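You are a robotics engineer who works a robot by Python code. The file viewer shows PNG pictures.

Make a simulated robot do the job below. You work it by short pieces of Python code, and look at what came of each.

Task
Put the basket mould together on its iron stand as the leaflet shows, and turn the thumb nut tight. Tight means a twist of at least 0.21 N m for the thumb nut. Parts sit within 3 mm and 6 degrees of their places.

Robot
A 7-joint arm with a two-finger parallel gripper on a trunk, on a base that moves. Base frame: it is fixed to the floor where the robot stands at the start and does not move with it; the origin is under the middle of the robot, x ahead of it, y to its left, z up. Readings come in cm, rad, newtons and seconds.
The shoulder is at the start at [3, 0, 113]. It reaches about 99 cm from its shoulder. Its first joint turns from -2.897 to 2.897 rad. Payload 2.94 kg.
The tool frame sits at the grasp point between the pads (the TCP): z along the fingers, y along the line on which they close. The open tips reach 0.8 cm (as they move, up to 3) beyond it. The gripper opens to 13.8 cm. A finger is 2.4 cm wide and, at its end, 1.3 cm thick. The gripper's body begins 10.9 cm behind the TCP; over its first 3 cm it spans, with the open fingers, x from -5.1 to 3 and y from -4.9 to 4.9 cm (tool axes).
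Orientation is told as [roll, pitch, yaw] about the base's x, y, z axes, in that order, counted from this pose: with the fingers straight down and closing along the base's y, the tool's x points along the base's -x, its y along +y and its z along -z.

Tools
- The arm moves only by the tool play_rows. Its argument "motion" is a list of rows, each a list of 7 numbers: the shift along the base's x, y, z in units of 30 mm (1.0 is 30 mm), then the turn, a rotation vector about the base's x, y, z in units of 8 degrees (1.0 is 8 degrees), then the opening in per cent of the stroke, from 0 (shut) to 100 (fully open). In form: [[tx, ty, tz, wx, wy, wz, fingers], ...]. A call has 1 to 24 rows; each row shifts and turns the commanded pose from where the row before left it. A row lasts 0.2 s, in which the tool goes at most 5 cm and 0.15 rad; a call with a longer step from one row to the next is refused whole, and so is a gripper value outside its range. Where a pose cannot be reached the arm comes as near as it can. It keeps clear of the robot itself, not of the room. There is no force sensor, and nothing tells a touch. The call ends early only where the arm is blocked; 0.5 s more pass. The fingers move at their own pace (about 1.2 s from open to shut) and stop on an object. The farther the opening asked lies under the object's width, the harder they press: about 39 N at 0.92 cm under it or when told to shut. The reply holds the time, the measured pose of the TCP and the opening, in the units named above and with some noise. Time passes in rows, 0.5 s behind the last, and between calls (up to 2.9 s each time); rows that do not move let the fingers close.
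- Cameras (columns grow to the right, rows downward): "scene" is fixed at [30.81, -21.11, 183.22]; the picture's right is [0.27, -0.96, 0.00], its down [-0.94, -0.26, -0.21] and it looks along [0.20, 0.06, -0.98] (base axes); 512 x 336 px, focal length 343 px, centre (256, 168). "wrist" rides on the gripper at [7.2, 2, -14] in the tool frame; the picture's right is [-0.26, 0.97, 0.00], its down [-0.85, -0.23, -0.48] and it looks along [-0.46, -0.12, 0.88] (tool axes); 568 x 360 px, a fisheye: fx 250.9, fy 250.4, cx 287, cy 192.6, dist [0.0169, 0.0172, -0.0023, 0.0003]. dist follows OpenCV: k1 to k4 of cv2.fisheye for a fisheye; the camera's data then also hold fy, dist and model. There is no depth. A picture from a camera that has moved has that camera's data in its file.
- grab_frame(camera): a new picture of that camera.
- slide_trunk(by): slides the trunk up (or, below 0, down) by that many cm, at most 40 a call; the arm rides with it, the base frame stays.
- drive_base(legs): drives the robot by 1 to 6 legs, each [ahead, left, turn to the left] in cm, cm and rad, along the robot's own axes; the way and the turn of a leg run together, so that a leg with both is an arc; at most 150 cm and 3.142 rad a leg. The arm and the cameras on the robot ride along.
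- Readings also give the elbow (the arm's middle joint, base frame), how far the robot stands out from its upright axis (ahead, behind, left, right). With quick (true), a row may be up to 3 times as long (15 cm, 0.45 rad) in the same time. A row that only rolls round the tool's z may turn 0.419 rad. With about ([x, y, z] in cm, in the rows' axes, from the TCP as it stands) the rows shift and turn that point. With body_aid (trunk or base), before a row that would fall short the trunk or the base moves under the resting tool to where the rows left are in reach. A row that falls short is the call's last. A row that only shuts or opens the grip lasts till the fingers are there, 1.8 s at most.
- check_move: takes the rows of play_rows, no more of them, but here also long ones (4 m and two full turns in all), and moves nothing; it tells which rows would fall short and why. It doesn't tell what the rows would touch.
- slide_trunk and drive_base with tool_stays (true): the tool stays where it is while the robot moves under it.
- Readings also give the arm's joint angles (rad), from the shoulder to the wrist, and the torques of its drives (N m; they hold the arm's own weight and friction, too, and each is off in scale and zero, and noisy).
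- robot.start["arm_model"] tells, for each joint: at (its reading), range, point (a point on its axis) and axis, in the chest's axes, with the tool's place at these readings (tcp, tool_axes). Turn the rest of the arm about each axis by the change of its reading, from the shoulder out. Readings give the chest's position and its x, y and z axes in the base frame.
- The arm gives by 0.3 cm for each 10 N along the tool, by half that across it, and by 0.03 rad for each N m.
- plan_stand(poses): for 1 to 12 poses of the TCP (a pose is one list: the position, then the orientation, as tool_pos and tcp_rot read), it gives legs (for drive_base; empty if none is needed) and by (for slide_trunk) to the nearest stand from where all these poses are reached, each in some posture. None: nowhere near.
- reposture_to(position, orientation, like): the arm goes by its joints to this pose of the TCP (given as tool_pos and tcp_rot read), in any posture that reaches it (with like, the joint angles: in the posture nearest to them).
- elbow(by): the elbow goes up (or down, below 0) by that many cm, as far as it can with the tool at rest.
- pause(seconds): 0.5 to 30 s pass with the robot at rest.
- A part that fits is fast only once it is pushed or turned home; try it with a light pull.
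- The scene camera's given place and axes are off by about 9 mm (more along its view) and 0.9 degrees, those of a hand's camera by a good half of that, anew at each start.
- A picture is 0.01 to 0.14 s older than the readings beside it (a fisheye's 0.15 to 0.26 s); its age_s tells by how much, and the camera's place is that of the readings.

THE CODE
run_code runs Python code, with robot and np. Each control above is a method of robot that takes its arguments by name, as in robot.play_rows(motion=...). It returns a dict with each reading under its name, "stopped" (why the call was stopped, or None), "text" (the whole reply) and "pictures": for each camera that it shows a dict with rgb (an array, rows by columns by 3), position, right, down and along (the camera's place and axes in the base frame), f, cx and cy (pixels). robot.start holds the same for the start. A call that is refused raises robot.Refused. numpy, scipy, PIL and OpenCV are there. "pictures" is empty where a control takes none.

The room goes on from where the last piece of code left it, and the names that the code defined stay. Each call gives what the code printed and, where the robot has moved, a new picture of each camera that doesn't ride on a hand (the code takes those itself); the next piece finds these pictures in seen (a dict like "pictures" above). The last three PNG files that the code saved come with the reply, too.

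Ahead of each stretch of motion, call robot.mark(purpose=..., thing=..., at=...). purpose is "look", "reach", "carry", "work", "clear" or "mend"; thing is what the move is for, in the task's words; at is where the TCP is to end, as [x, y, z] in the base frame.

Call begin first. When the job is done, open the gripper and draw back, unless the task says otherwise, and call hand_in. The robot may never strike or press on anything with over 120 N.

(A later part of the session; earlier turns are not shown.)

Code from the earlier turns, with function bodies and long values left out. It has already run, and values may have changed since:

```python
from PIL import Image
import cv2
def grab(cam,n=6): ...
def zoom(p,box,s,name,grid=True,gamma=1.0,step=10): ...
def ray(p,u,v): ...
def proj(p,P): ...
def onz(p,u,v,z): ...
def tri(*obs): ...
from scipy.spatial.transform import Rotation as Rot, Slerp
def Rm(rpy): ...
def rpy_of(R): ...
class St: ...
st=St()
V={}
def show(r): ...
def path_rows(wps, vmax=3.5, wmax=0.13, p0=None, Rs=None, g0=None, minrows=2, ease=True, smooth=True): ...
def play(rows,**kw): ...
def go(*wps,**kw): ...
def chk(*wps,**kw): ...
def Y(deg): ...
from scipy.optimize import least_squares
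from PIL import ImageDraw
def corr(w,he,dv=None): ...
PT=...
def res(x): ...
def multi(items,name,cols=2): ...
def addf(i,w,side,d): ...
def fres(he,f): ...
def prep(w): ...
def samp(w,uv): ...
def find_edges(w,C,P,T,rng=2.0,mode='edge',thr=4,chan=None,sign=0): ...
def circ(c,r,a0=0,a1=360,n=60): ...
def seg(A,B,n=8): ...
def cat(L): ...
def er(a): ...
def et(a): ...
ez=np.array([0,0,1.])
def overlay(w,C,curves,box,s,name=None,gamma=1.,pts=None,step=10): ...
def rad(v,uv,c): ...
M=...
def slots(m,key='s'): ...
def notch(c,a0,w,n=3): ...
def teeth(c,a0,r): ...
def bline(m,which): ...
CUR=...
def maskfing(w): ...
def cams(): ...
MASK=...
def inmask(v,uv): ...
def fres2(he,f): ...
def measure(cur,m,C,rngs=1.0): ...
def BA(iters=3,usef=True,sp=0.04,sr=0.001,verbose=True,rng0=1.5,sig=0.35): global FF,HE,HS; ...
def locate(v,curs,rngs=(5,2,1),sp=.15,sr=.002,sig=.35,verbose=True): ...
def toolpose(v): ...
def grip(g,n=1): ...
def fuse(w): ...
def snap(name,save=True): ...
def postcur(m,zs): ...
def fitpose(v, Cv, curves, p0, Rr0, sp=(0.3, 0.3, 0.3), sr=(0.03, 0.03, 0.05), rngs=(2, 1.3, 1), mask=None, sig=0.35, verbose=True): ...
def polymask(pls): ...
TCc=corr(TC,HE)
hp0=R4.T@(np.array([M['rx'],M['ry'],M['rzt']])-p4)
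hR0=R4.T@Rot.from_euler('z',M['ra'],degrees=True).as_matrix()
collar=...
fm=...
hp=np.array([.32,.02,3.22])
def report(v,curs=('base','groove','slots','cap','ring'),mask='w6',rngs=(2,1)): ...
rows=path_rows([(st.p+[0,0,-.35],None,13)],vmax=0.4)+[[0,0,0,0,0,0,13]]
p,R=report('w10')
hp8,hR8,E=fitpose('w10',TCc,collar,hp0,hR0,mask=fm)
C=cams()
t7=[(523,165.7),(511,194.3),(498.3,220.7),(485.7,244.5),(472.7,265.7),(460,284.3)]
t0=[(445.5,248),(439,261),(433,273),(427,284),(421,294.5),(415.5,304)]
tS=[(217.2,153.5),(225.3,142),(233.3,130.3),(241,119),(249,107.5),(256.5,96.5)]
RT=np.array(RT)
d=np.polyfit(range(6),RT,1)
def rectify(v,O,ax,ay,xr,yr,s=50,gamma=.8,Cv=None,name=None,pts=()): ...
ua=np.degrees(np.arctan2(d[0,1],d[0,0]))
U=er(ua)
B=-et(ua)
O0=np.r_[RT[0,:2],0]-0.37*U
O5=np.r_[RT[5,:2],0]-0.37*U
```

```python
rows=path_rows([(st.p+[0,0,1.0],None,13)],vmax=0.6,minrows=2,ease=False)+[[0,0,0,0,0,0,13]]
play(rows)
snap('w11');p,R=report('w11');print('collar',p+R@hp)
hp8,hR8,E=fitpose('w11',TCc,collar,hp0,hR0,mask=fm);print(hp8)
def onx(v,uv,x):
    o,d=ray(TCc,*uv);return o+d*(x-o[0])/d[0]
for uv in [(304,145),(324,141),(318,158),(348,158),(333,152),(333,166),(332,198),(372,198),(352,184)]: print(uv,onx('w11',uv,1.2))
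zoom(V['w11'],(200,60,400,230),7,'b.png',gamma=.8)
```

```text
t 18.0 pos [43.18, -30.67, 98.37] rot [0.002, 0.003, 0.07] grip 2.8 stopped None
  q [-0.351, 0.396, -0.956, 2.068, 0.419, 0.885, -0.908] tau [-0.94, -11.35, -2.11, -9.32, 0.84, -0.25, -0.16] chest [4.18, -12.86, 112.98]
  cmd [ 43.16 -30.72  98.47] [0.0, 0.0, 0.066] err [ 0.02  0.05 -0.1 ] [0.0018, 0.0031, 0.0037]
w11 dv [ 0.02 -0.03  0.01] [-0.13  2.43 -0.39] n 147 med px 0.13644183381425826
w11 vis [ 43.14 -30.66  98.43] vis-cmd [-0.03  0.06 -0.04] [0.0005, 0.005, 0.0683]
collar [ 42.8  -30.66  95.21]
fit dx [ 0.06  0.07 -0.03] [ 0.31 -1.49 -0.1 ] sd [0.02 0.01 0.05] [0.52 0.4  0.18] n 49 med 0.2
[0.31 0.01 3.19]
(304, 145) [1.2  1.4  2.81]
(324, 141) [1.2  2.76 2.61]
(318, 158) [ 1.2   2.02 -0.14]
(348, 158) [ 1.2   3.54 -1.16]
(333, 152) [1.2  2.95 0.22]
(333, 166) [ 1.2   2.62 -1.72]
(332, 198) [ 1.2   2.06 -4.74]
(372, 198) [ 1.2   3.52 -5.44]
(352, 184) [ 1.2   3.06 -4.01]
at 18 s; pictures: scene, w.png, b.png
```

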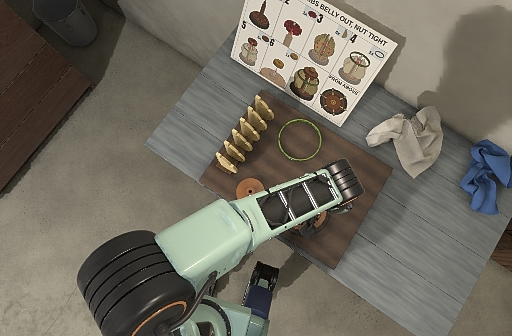

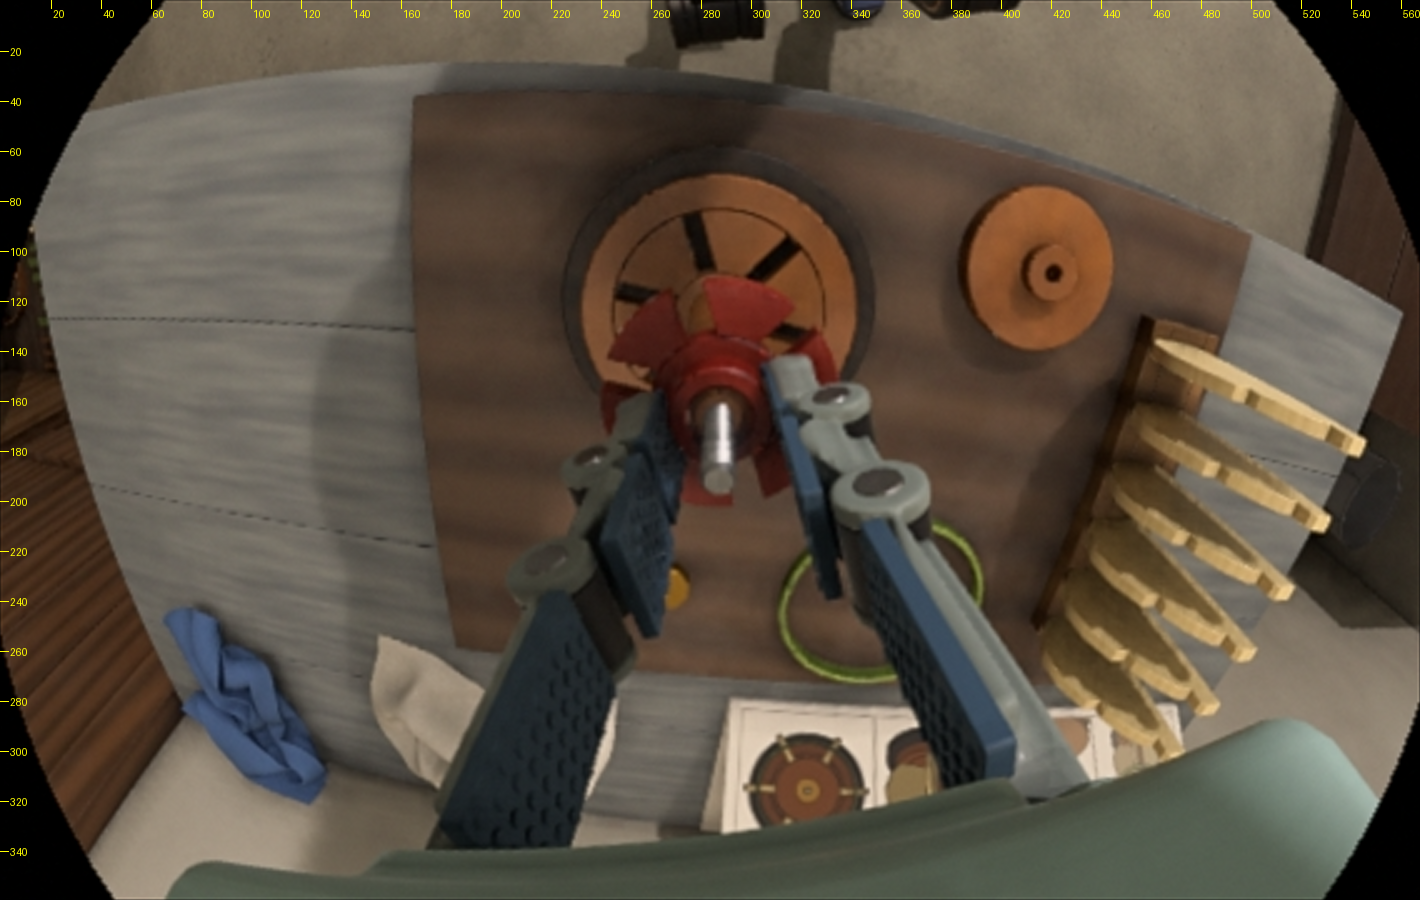

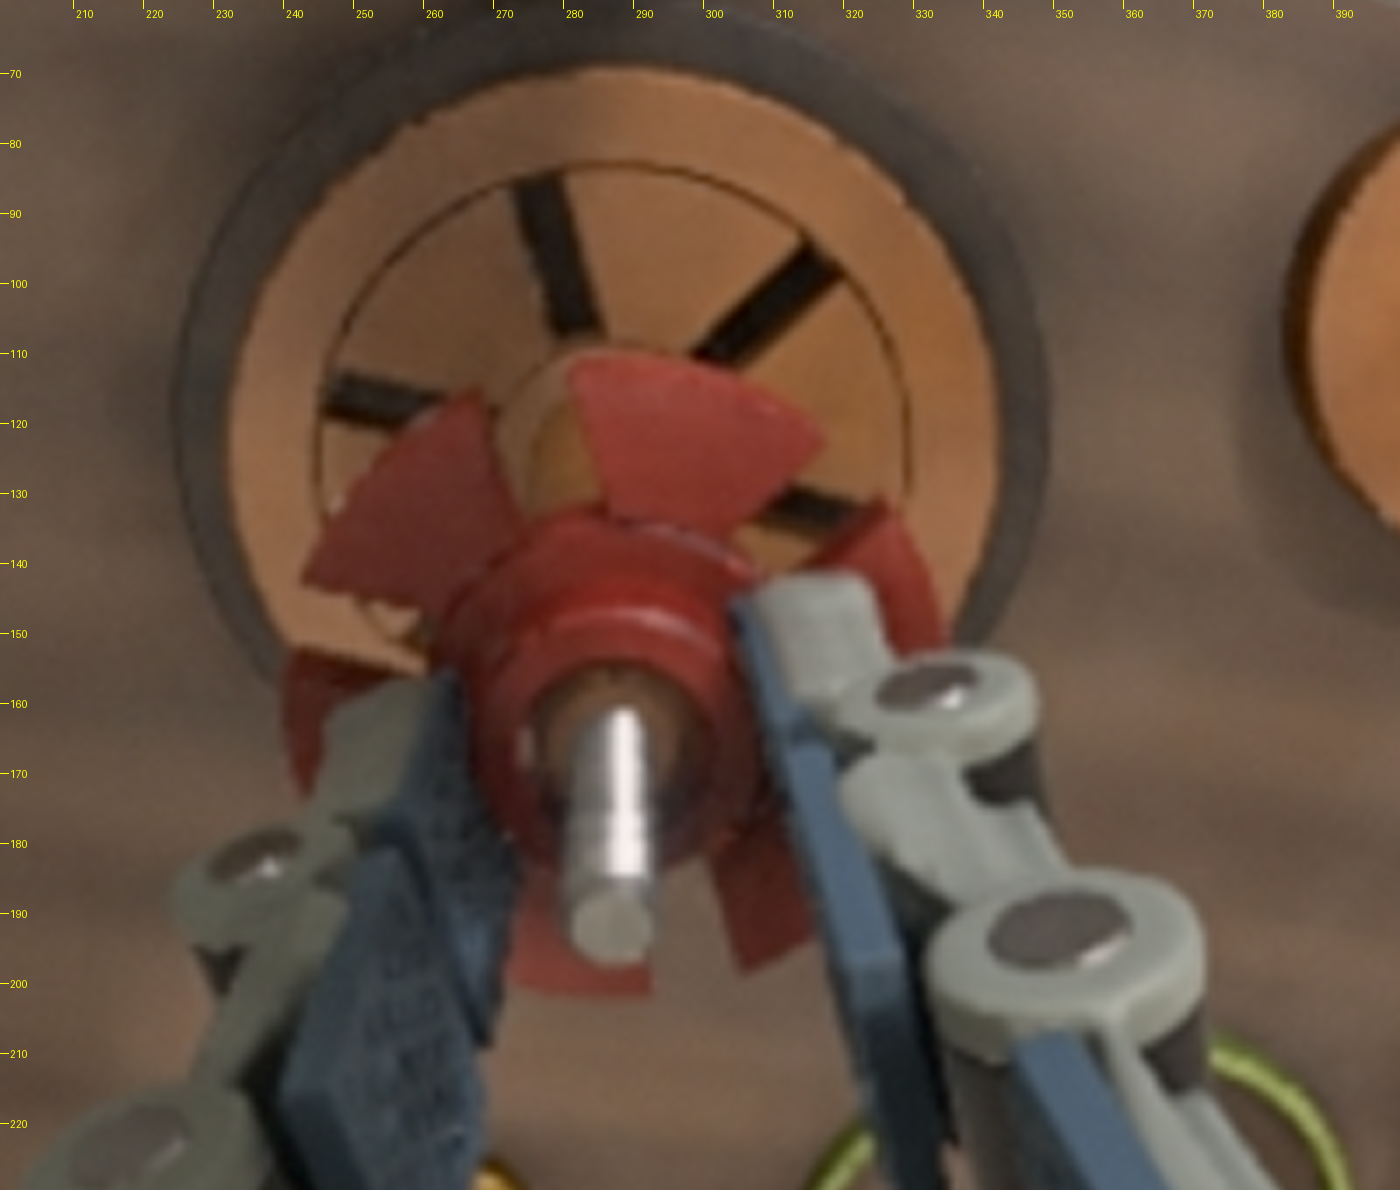

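```python
rows=path_rows([(np.r_[st.p[:2]+[-.03,0.0],96.95],None,13)],vmax=0.6,ease=False)+[[0,0,0,0,0,0,13]]
play(rows)
snap('w12');p,R=report('w12')
hp8,hR8,E=fitpose('w12',TCc,collar,hp0,hR0,mask=fm);print(hp8,'collar',p+R@hp8)
zoom(V['w12'],(200,60,400,230),7,'b.png',gamma=.8)
```

```text
t 19.0 pos [43.21, -30.66, 97.96] rot [-0.001, -0.004, 0.067] grip 2.8 stopped None
  q [-0.335, 0.408, -0.941, 2.072, 0.435, 0.869, -0.92] tau [-0.48, -3.09, 1.24, -2.54, 0.92, -0.74, -0.17] chest [4.09, -12.74, 113.04]
  cmd [ 43.13 -30.72  96.95] [0.0, 0.0, 0.066] err [0.08 0.06 1.01] [-0.0007, -0.0041, 0.0007]
w12 dv [-0.04  0.    0.01] [-0.04  0.81  1.09] n 149 med px 0.12185575659525578
w12 vis [ 43.16 -30.65  97.98] vis-cmd [0.03 0.07 1.03] [-0.0014, -0.0026, 0.0679]
fit dx [ 0.07  0.06 -0.13] [-3.2   0.57 -0.16] sd [0.02 0.01 0.05] [0.51 0.5  0.19] n 48 med 0.21
[ 0.32 -0.    3.09] collar [ 42.85 -30.68  94.89]
at 19 s; pictures: scene, w.png, b.png
```

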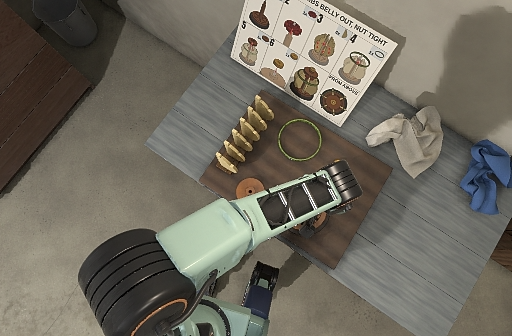

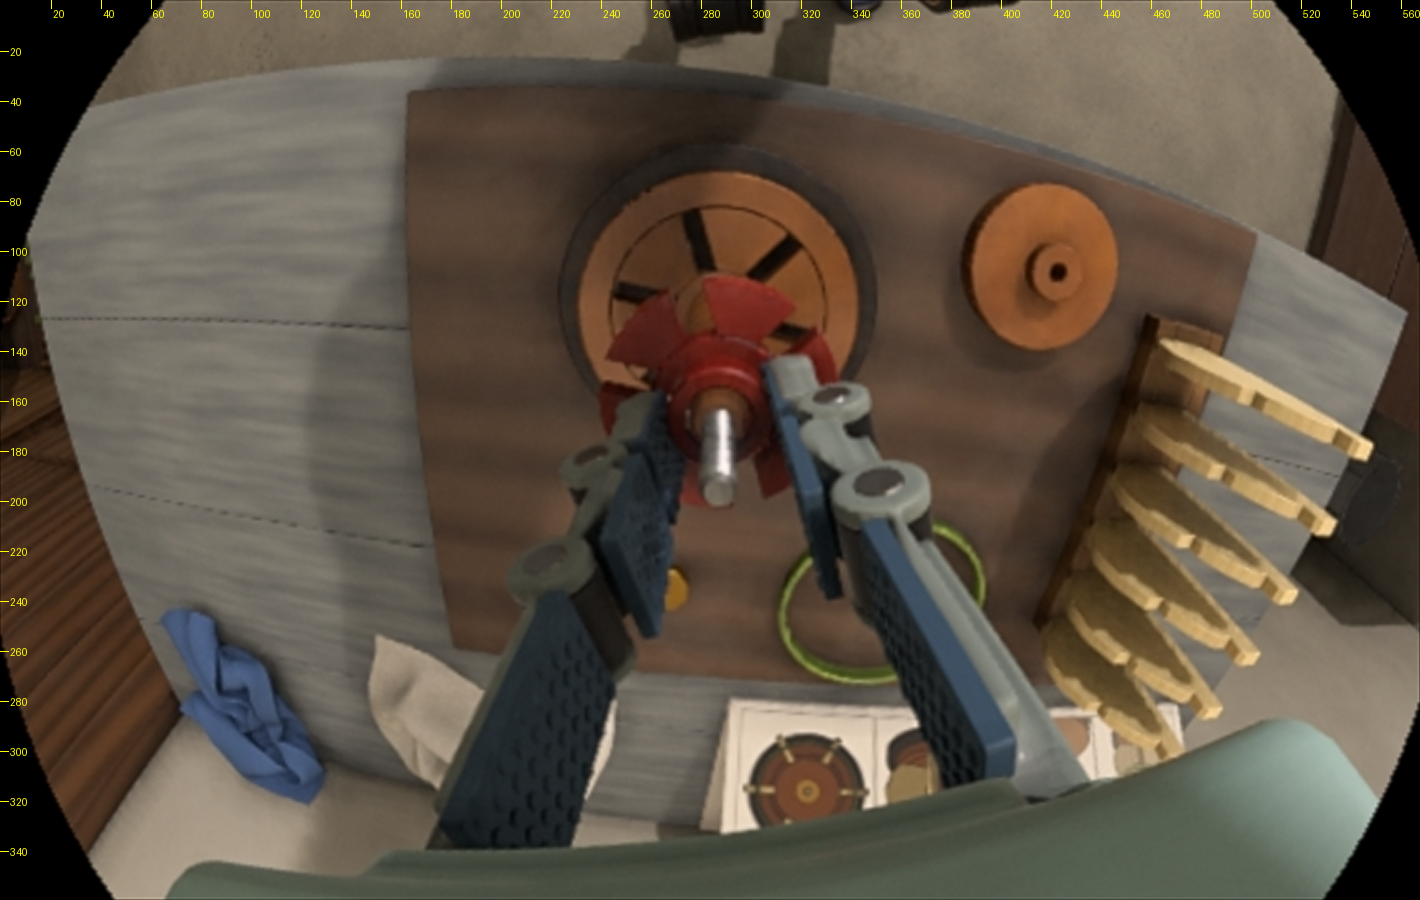

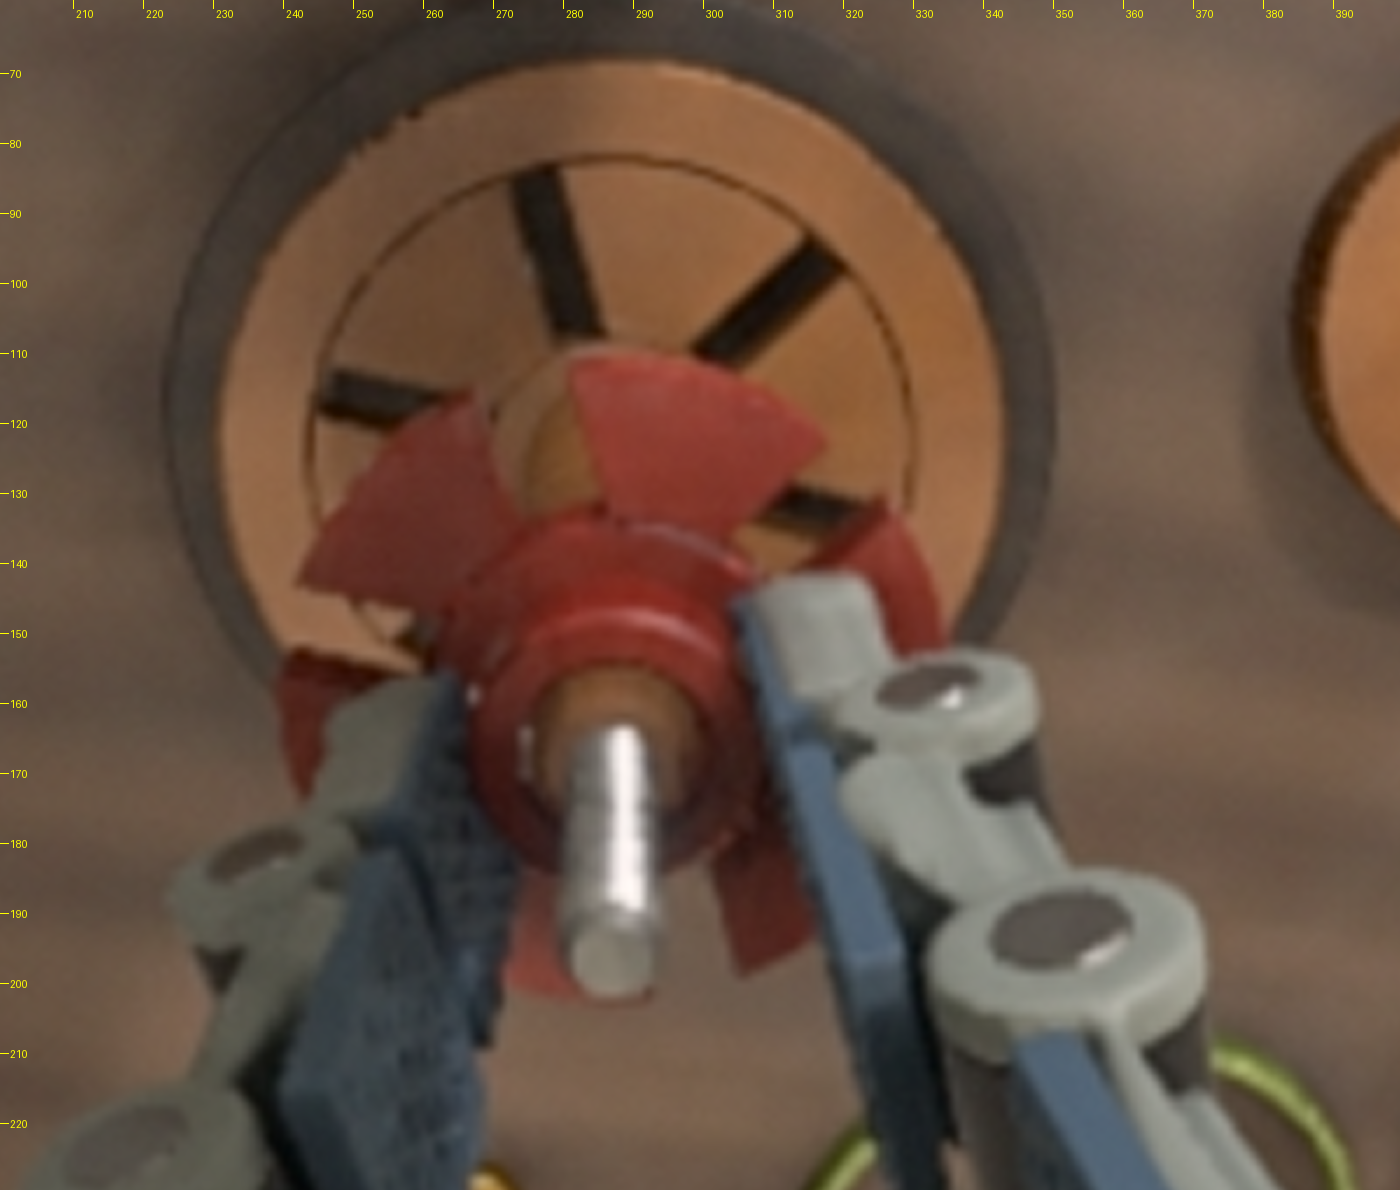

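```python
robot.mark(purpose='clear',thing='red notched collar',at=[43.1,-30.7,104.3])
rows=[[0,0,0.95/3,0,0,0,13],[0,0,0,0,0,0,32]]
play(rows)
p0=st.p.copy()
G1=np.r_[RT[0,:2],0]+2.45*B
yr=ua+90
robot.mark(purpose='reach',thing='rib 1',at=[G1[0],G1[1],92.3])
go((np.r_[p0[:2],103.8],None,32),(np.r_[p0[:2]+[.6,2.5],105],Y(12),30),(G1+[-.6,-3,102],Y(yr-6),18),(G1+[0,0,99.6],Y(yr),14))
snap('r1a')
C=cams()
overlay(V['r1a'],C['r1a'],[CUR[k][0](M)[0] for k in ['base','groove','slots','cap','chole','ring','nut']]+[RT],(0,0,568,360),2.5,'w.png',step=20)
zoom(V['r1a'],(200,40,400,230),7,'b.png',gamma=.8)
```

```text
t 19.7 pos [43.36, -30.6, 97.84] rot [0.001, -0.002, 0.071] grip 4.39 stopped None
  q [-0.34, 0.401, -0.942, 2.073, 0.428, 0.869, -0.913] tau [0.49, -9.97, -2.42, -6.91, -0.06, -0.03, -0.18] chest [4.15, -12.8, 112.93]
  cmd [ 43.13 -30.72  97.9 ] [0.0, 0.0, 0.066] err [ 0.23  0.12 -0.06] [0.0011, -0.0019, 0.0047]
t 23.1 pos [48.62, -6.05, 99.53] rot [0.003, 0.001, 1.267] grip 1.88 stopped None
  q [-0.71, 0.333, -0.646, 1.995, 0.257, 0.897, -1.335] tau [0.3, -11.2, -1.38, -8.51, 0.08, 0.13, -0.18] chest [4.14, -12.81, 112.9]
  cmd [48.49 -6.29 99.6 ] [0.0, 0.0, 1.267] err [ 0.13  0.24 -0.07] [-0.0001, 0.0032, -0.0005]
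at 23 s; pictures: scene, w.png, b.png
```

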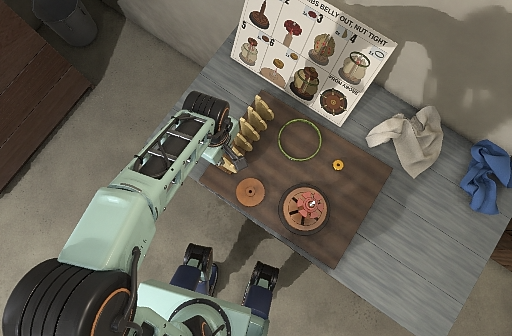

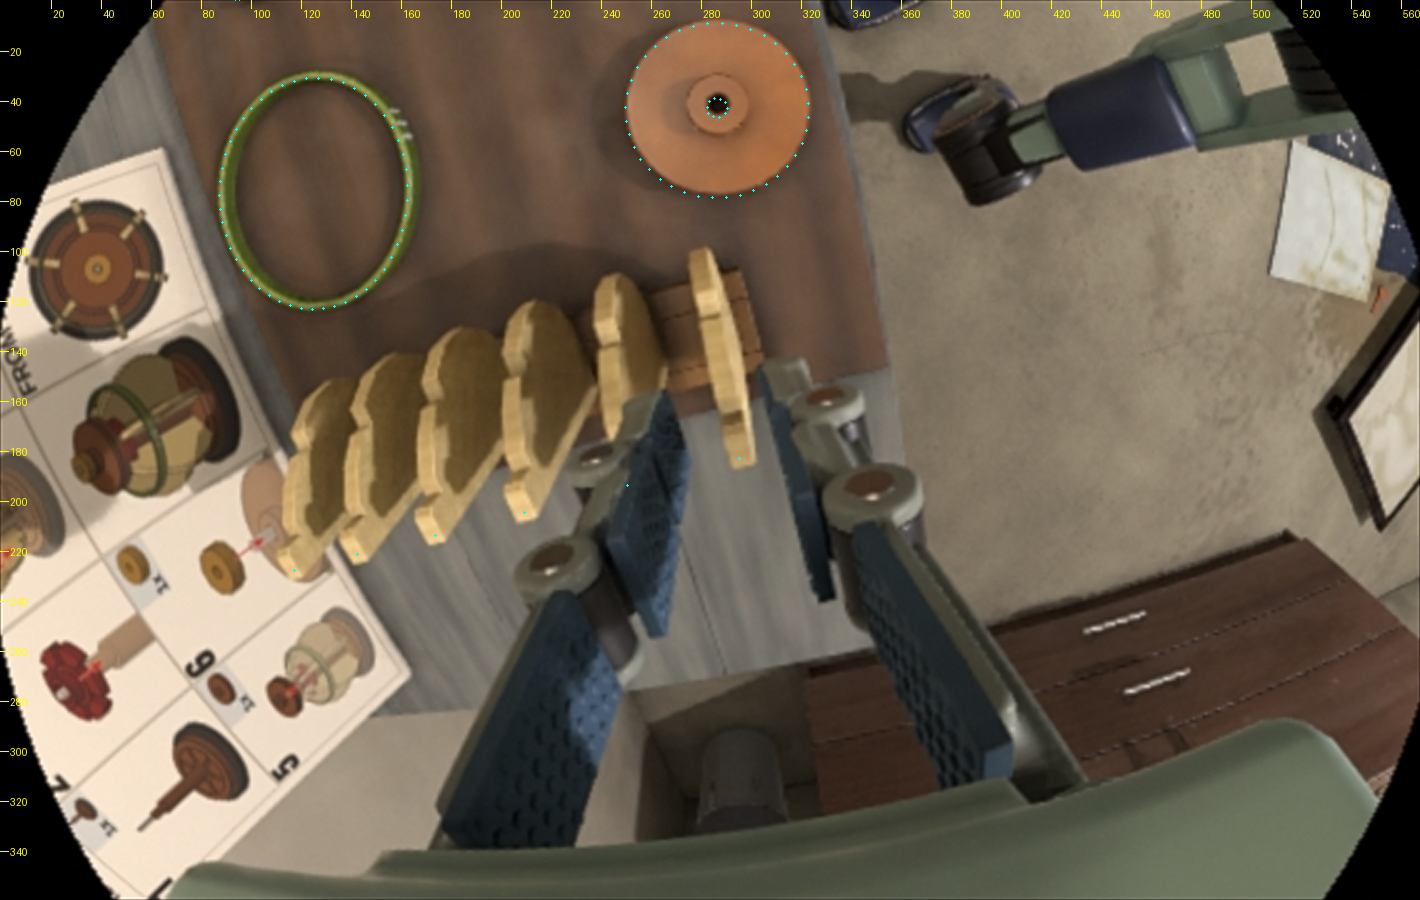

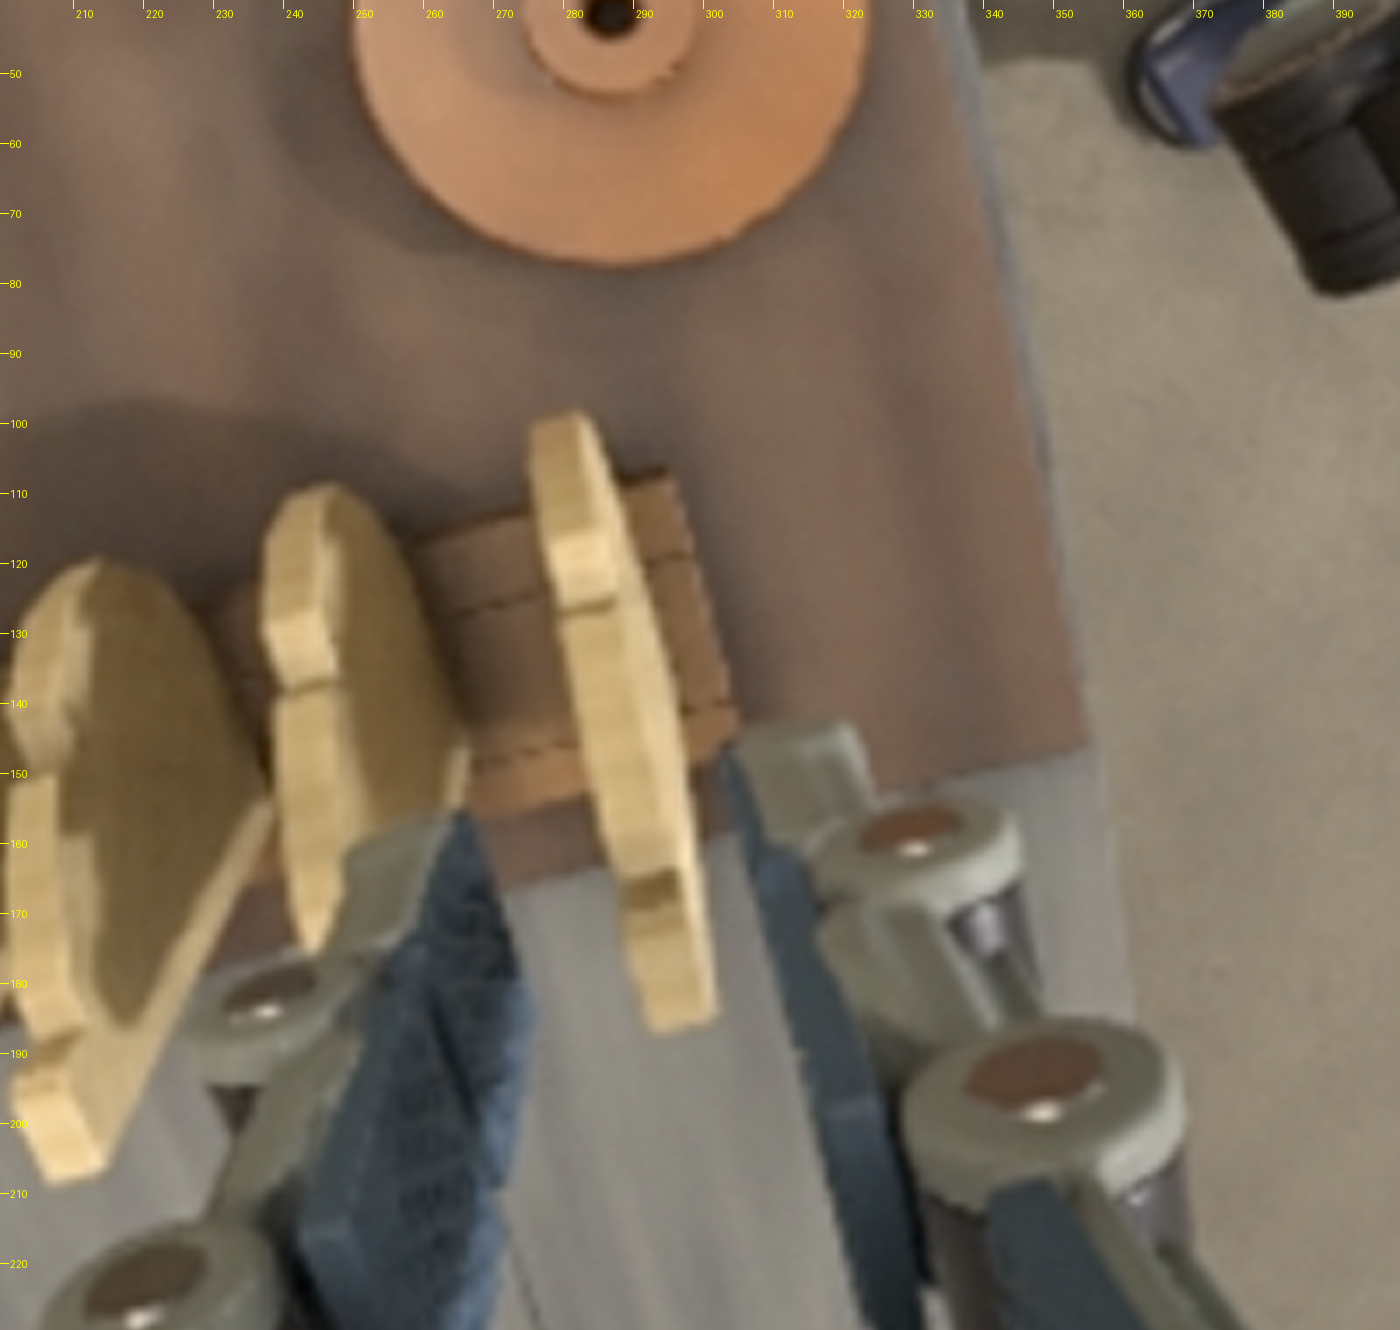

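```python
for k in['cap','chole','ring']: CUR[k][2].append('r1a')
MASK['r1a']=[]
locate('r1a',['cap','chole','ring'],rngs=(2,1),sp=.08,sr=.0015)
for k in['base','groove','slots','cap','chole','ring']: CUR[k][2].append('w10')
PT['lp']['r1a']=(38.7,107);PT['lc']['r1a']=(64.5,59)
PT['tip']['w10']=(287,195.7)
BA(2,sp=.08,sr=.0015,rng0=1)
C=cams()
multi([rectify('r1a',np.r_[RT[k,:2],0]-0.37*U,B,ez,(-1.5,7),(80,97.5),60) for k in (2,4,5)],'a.png',cols=3)
im=zoom(V['r1a'],(0,50,180,360),5,None,grid=False).rotate(180+58,expand=True,resample=Image.BICUBIC);im.save('b.png')
```

```text
r1a dv [0.1  0.11 0.11] [ 0.6  -1.03 -1.19] n 100 med px 0.1081099101086634
HE [-0.01  0.58  0.87] [ 0.12 -0.06  0.24] sd [0.02 0.06 0.12] [0.07 0.06 0.07]
HS [-0.45 -0.01  0.67] [-0.51 -0.54  0.1 ]
FF [ 1.16  0.08  0.78  2.59  2.86  3.36  3.99  7.34  0.03 -0.01]
sx=42.75(0.05) sy=-30.71(0.03) sz=84.28(0.14) sr=6.18(0.01) sa=3.75(0.11) sw=0.43(0.00) sr1=4.72(0.01) rx=57.58(0.07) ry=-44.69(0.05) rz=83.33(0.16) rzt=82.15(0.16) rri=0.87(0.01) rrt=3.41(0.01) ra=43.31(0.13) rw=0.44(0.01) nx=58.25(0.07) ny=-37.23(0.04) nz=82.52(0.15) nr=1.54(0.01) nri=0.43(0.01) cx=43.36(0.06) cy=-14.28(0.05) cz=82.55(0.15) cr=4.19(0.01) czh=83.59(0.15) cri=0.45(0.01) gx=62.87(0.07) gy=-24.29(0.05) gz=82.29(0.15) gr=6.33(0.01)
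{'tip': [42.76, -30.73, 100.09], 'lc': [70.69, -35.43, 80.43], 'lp': [75.6, -30.94, 85.98], 'bnr': [28.66, -43.23, 80.73], 'bfr': [62.06, -53.68, 80.95]}
{'w0': ([-0.04, 0.01, -0.01], [-0.6, 0.7, 1.1]), 'w1': ([0.1, -0.04, 0.01], [0.1, -0.5, -1.2]), 'w2': ([-0.01, 0.03, -0.03], [0.7, 0.3, 1.4]), 'w3': ([-0.08, 0.02, -0.03], [0.5, 0.9, 0.1]), 'w4': ([-0.02, -0.09, -0.03], [-1.1, 0.1, -0.2]), 'w6': ([0.0, 0.03, -0.08], [-0.6, -0.3, 0.2]), 'w7': ([0.0, -0.04, 0.09], [0.5, -0.0, -0.2]), 'w10': ([-0.0, 0.02, 0.0], [-0.3, -0.2, -0.1]), 'r1a': ([0.06, 0.06, 0.08], [0.4, -0.3, -0.6])}
base/S0:60:0.08 base/w0:55:0.19 base/w1:55:0.15 base/w2:47:0.13 base/w6:47:0.13 base/w7:36:0.23 base/w10:36:0.19 groove/S0:60:0.10 groove/w2:45:0.14 groove/w6:57:0.10 groove/w7:31:0.16 groove/w10:31:0.15 slots/w2:31:0.12 slots/w1:39:0.09 slots/w0:40:0.15 slots/S0:42:0.12 slots/w6:48:0.12 slots/w7:20:0.15 slots/w10:18:0.16 rhole/S0:23:0.16 rhole/w2:24:0.35 rhole/w3:24:0.11 rhole/w4:24:0.30 rteeth/S0:30:0.14 rteeth/w2:30:0.10 rteeth/w3:26:0.19 rteeth/w4:18:0.08 rnotch/w2:36:0.13 rnotch/w3:36:0.15 rnotch/w4:19:0.24 nut/S0:30:0.07 nut/w0:30:0.10 nut/w1:30:0.16 nut/w2:30:0.09 nut/w3:30:0.12 nut/w4:30:0.22 nhole/w3:12:0.08 nhole/w4:12:0.11 cap/S0:40:0.09 cap/w0:40:0.17 cap/w2:40:0.08 cap/w6:40:0.14 cap/w7:40:0.08 cap/r1a:40:0.08 cap/w10:40:0.07 chole/S0:10:0.05 chole/w0:10:0.14 chole/w2:10:0.12 chole/w6:10:0.03 chole/w7:10:0.10 chole/r1a:10:0.18 chole/w10:10:0.05 ring/S0:50:0.08 ring/w0:50:0.10 ring/w1:46:0.10 ring/w2:26:0.07 ring/w3:50:0.08 ring/w4:39:0.18 ring/w6:18:0.09 ring/w7:9:0.06 ring/r1a:50:0.08 ring/w10:23:0.12
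at 23 s; pictures: a.png, b.png
```

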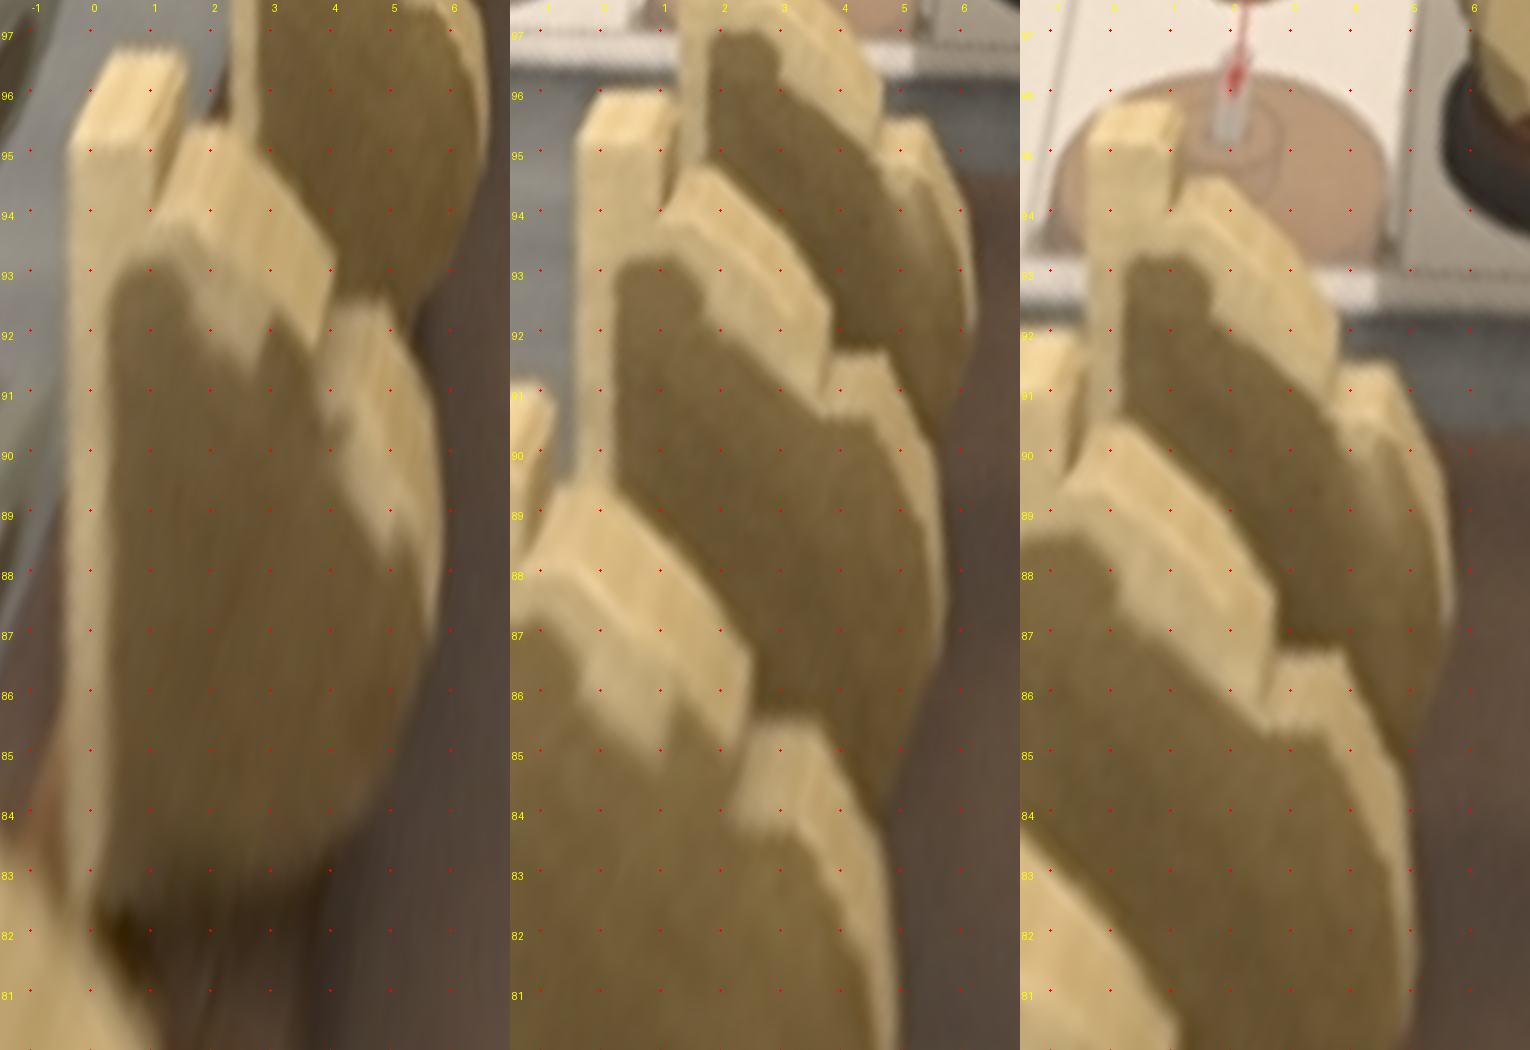

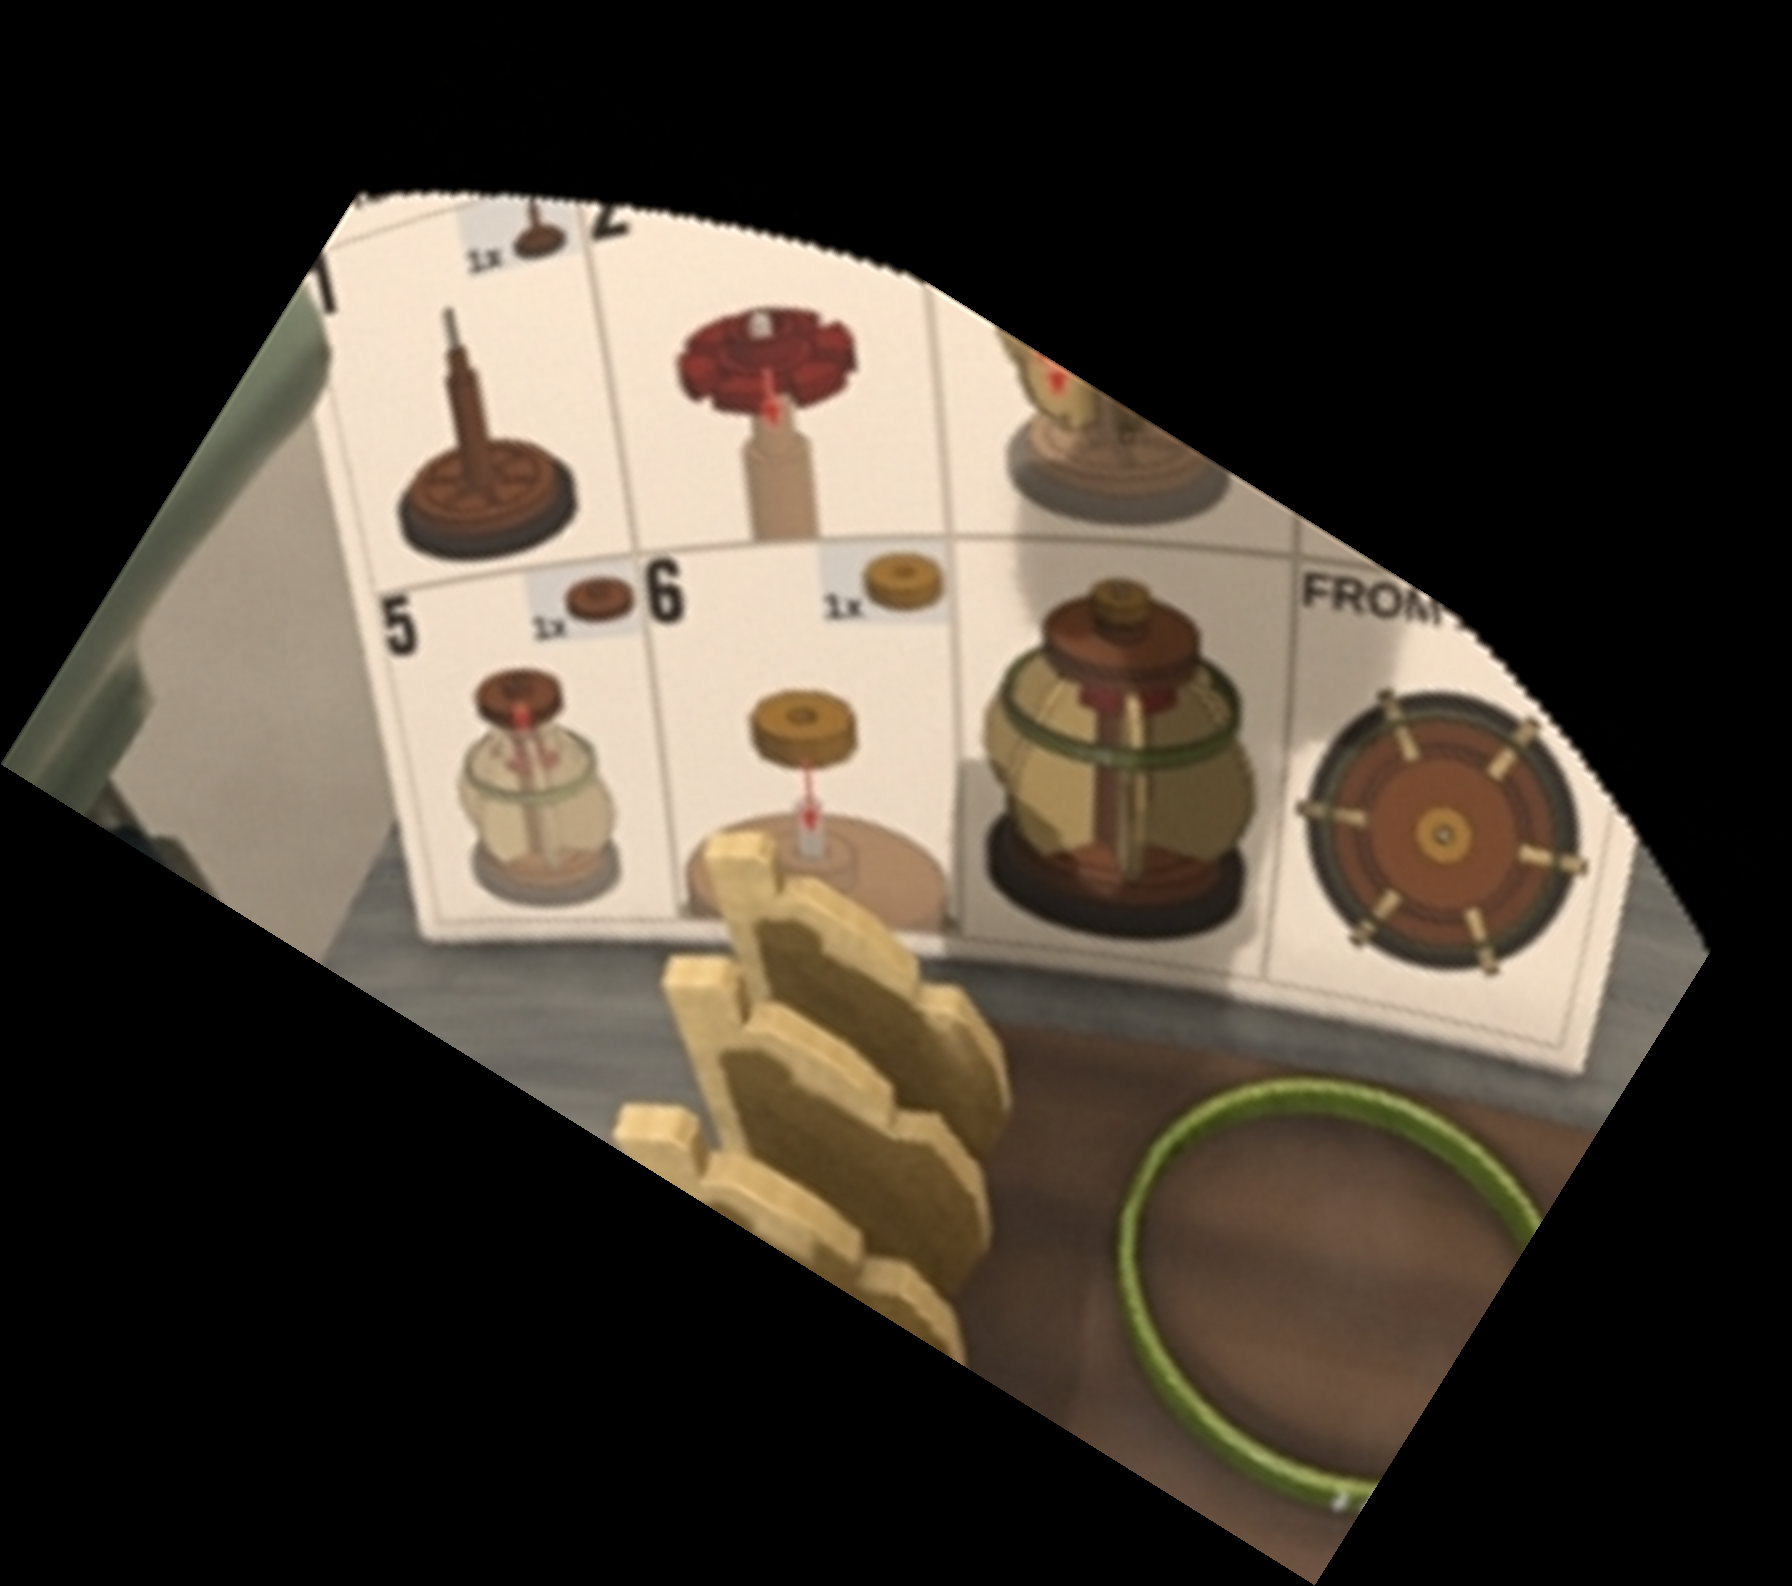

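```python
# rib frame: x=belly direction (0 at the back edge), y=thickness, z up (0 at the top)
PROF=np.array([(0,-14.1),(0,0),(1.28,0),(1.28,-1.3),(1.9,-1.35),(3.0,-2.35),(3.9,-3.5),(3.92,-4.5),(4.85,-4.55),(5.6,-6.1),(5.93,-8.0),(5.6,-9.8),(4.9,-11.4),(3.9,-12.6),(2.72,-12.6),(2.72,-14.1)],float)
TH=0.75
def inpoly(pr,xz):
    x,z=xz[:,0][:,None],xz[:,1][:,None];a=pr;b=np.roll(pr,-1,0)
    c=((a[:,1]>z)!=(b[:,1]>z))&(x<(b[:,0]-a[:,0])*(z-a[:,1])/(b[:,1]-a[:,1]+1e-12)+a[:,0])
    return c.sum(1)%2==1
def hit(pr,th,cl,Pl,eps=0.12):
    # does the segment from camera cl to the points Pl (rib frame) pass through the rib?
    d=Pl-cl;L=np.linalg.norm(d,axis=1);o=np.zeros(len(Pl),bool)
    for y in np.linspace(-th/2+.02,th/2-.02,9):
        t=(y-cl[1])/(d[:,1]+1e-12);Q=cl+t[:,None]*d
        o|=(t>0)&(t<1-eps/L)&inpoly(pr,Q[:,[0,2]])
    return o
def ribsamples(pr,th,cl,zmin=-12.3,ds=.45):
    # silhouette samples as (i,j,t,side0,side1): point=(1-t)*(pr[i],side0)+t*(pr[j],side1)
    n=len(pr);e=np.roll(pr,-1,0)-pr;nr=np.stack([-e[:,1],e[:,0]],1)
    front=((cl[[0,2]]-pr)*nr).sum(1)>0;S=[]
    for i in range(n):
        j=(i+1)%n;L=np.linalg.norm(e[i]);m=max(1,int(L/ds))
        for sd in(-1,1):
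            ff=cl[1]*sd>th/2
            if ff!=front[i]:
                for t in (np.arange(m)+.5)/m: S.append((i,j,t,sd,sd))
        if front[i]!=front[i-1]:
            for t in(.35,.65): S.append((i,i,t,-1,1))
    S=np.array(S);P,T=ribpts(pr,th,S)
    return S[(P[:,2]>zmin)&~hit(pr*1,th,cl,P)]
def ribpts(pr,th,S):
    i,j=S[:,0].astype(int),S[:,1].astype(int);t=S[:,2:3]
    A=np.stack([pr[i,0],S[:,3]*th/2,pr[i,1]],1);Bq=np.stack([pr[j,0],S[:,4]*th/2,pr[j,1]],1)
    T=Bq-A;return A+t*T,T/np.linalg.norm(T,axis=1)[:,None]
def ribR(alpha): return np.stack([er(alpha),et(alpha),ez],1)
RP=[[np.r_[RT[k,:2],95.08]-0.38*B,ribR(ua-90)] for k in range(6)]
MASK['r1a']=[[(245,160),(268,153),(277,186),(268,260),(205,260),(222,178)],[(301,143),(325,139),(375,200),(375,260),(322,260)]]
MASK['w6']=[[(235,150),(262,112),(320,108),(345,150),(375,200),(425,290),(235,290)]]
for v in['w7','w10']:MASK[v]=MASK['w6']
MASK['w2']=[[(343,133),(352,110),(385,130),(440,175),(455,300),(405,300),(360,200),(346,170)]]
def fitribs(views,ks,iters=3,freeprof=True,rng0=2.):
    global PROF,TH
    C=cams()
    for it in range(iters):
        obs=[]
        for v in views:
            for k in ks:
                p,R=RP[k];cl=R.T@(C[v]['position']-p);S=ribsamples(PROF,TH,cl);P,T=ribpts(PROF,TH,S);Pw=P@R.T+p
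                vis=np.ones(len(P),bool)
                for k2 in ks:
                    if k2!=k: p2,R2=RP[k2];vis&=~hit(PROF*[1.03,1]+[-.08,.15],TH+.2,R2.T@(C[v]['position']-p2),(Pw-p2)@R2)
                ok,e,n=find_edges(V[v],C[v],Pw,T@R.T,rng=rng0 if it==0 else 1.3,chan=[1,.6,-1],thr=7);ok&=vis&~inmask(v,e)
                if ok.any(): obs.append((v,k,S[ok],e[ok],n[ok]))
        def un(x):
            pr=PROF+x[1:1+PROF.size].reshape(-1,2);pr[0,0]=pr[1,0]=0;pr[1,1]=pr[2,1]=0
            ps={k:(RP[k][0]+RP[k][1]@d[:3],RP[k][1]@Rot.from_rotvec(d[3:]).as_matrix()) for k,d in zip(ks,x[1+PROF.size:].reshape(-1,6))}
            return pr,TH+x[0],ps
        def rs(x):
            pr,th,ps=un(x);r=np.concatenate([((proj(C[v],ribpts(pr,th,S)[0]@ps[k][1].T+ps[k][0])-e)*n).sum(1)/.35 for v,k,S,e,n in obs])
            return np.r_[x[:1+PROF.size]/(.15 if freeprof else 1e-3),(x[1+PROF.size:].reshape(-1,6)/[.3,.3,.1,.02,.01,.01]).ravel(),np.sign(r)*np.sqrt(np.log1p(r**2))]
        x0=np.zeros(1+PROF.size+6*len(ks));s=least_squares(rs,x0,max_nfev=15)
        PROF,TH,ps=un(s.x)
        for k in ks: RP[k]=list(ps[k])
    print('TH',round(TH,3),'n',len(s.fun)-len(x0),'med',np.median(np.abs(s.fun[len(x0):]))*.35)
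    for k in ks:
        p,R=RP[k];print(k,p,'u,b',np.round([p@U,p@B],2),'lean',np.degrees(Rot.from_matrix(ribR(ua-90).T@R).as_rotvec()))
    return obs
def riboutline(p,R,pr=None,th=None,ds=.25):
    pr=PROF if pr is None else pr;th=th or TH;L=[]
    for a,b in zip(pr,np.roll(pr,-1,0)):
        for sd in(-1,1): L.append(seg([a[0],sd*th/2,a[1]],[b[0],sd*th/2,b[1]],max(2,int(np.linalg.norm(b-a)/ds)))[0])
    return np.concatenate(L)@R.T+p
obs=fitribs(['w0','w2','w6','w7','w10','r1a'],range(6),4);print(PROF.tolist())
C=cams()
overlay(V['r1a'],C['r1a'],[riboutline(*RP[k]) for k in range(6)],(105,90,315,240),7,'a.png',pts=np.concatenate([o[3] for o in obs if o[0]=='r1a']))
overlay(V['w10'],C['w10'],[riboutline(*RP[k]) for k in range(6)],(405,115,555,310),7,'b.png',pts=np.concatenate([o[3] for o in obs if o[0]=='w10']))
```

```text
TH 0.778 n 1745 med 0.13369668734951107
0 [49.22 -3.68 95.31] u,b [ 48.08 -11.19] lean [-0.02  0.07  0.23]
1 [52.83 -4.85 95.33] u,b [ 51.86 -11.15] lean [0.12 0.54 0.47]
2 [56.5  -5.94 95.3 ] u,b [ 55.7  -11.21] lean [-0.    0.16  0.42]
3 [60.11 -7.1  95.33] u,b [ 59.49 -11.18] lean [0.01 0.25 0.38]
4 [63.76 -8.22 95.33] u,b [ 63.31 -11.2 ] lean [-0.04  0.09  0.35]
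5 [67.43 -9.34 95.32] u,b [ 67.14 -11.22] lean [-0.42 -0.21  0.41]
[[0.0, -14.101537151998754], [0.0, 0.0], [1.1775782512229034, 0.0], [1.579785968408013, -1.3635275468108976], [1.994519869109246, -1.3293606064761292], [3.166840866120974, -2.4135828111883053], [3.897961488564934, -3.574326812791716], [4.100917759617195, -4.516513689552808], [4.858815572065538, -4.527863178510491], [5.748399771343446, -6.2989284154025125], [5.975830608018404, -8.3556123351662], [5.462337997830861, -9.792111932390574], [5.16121461198093, -10.940791674746709], [3.7649911797535163, -12.487989796962266], [2.72, -12.6], [2.72, -14.1]]
at 23 s; pictures: a.png, b.png
```

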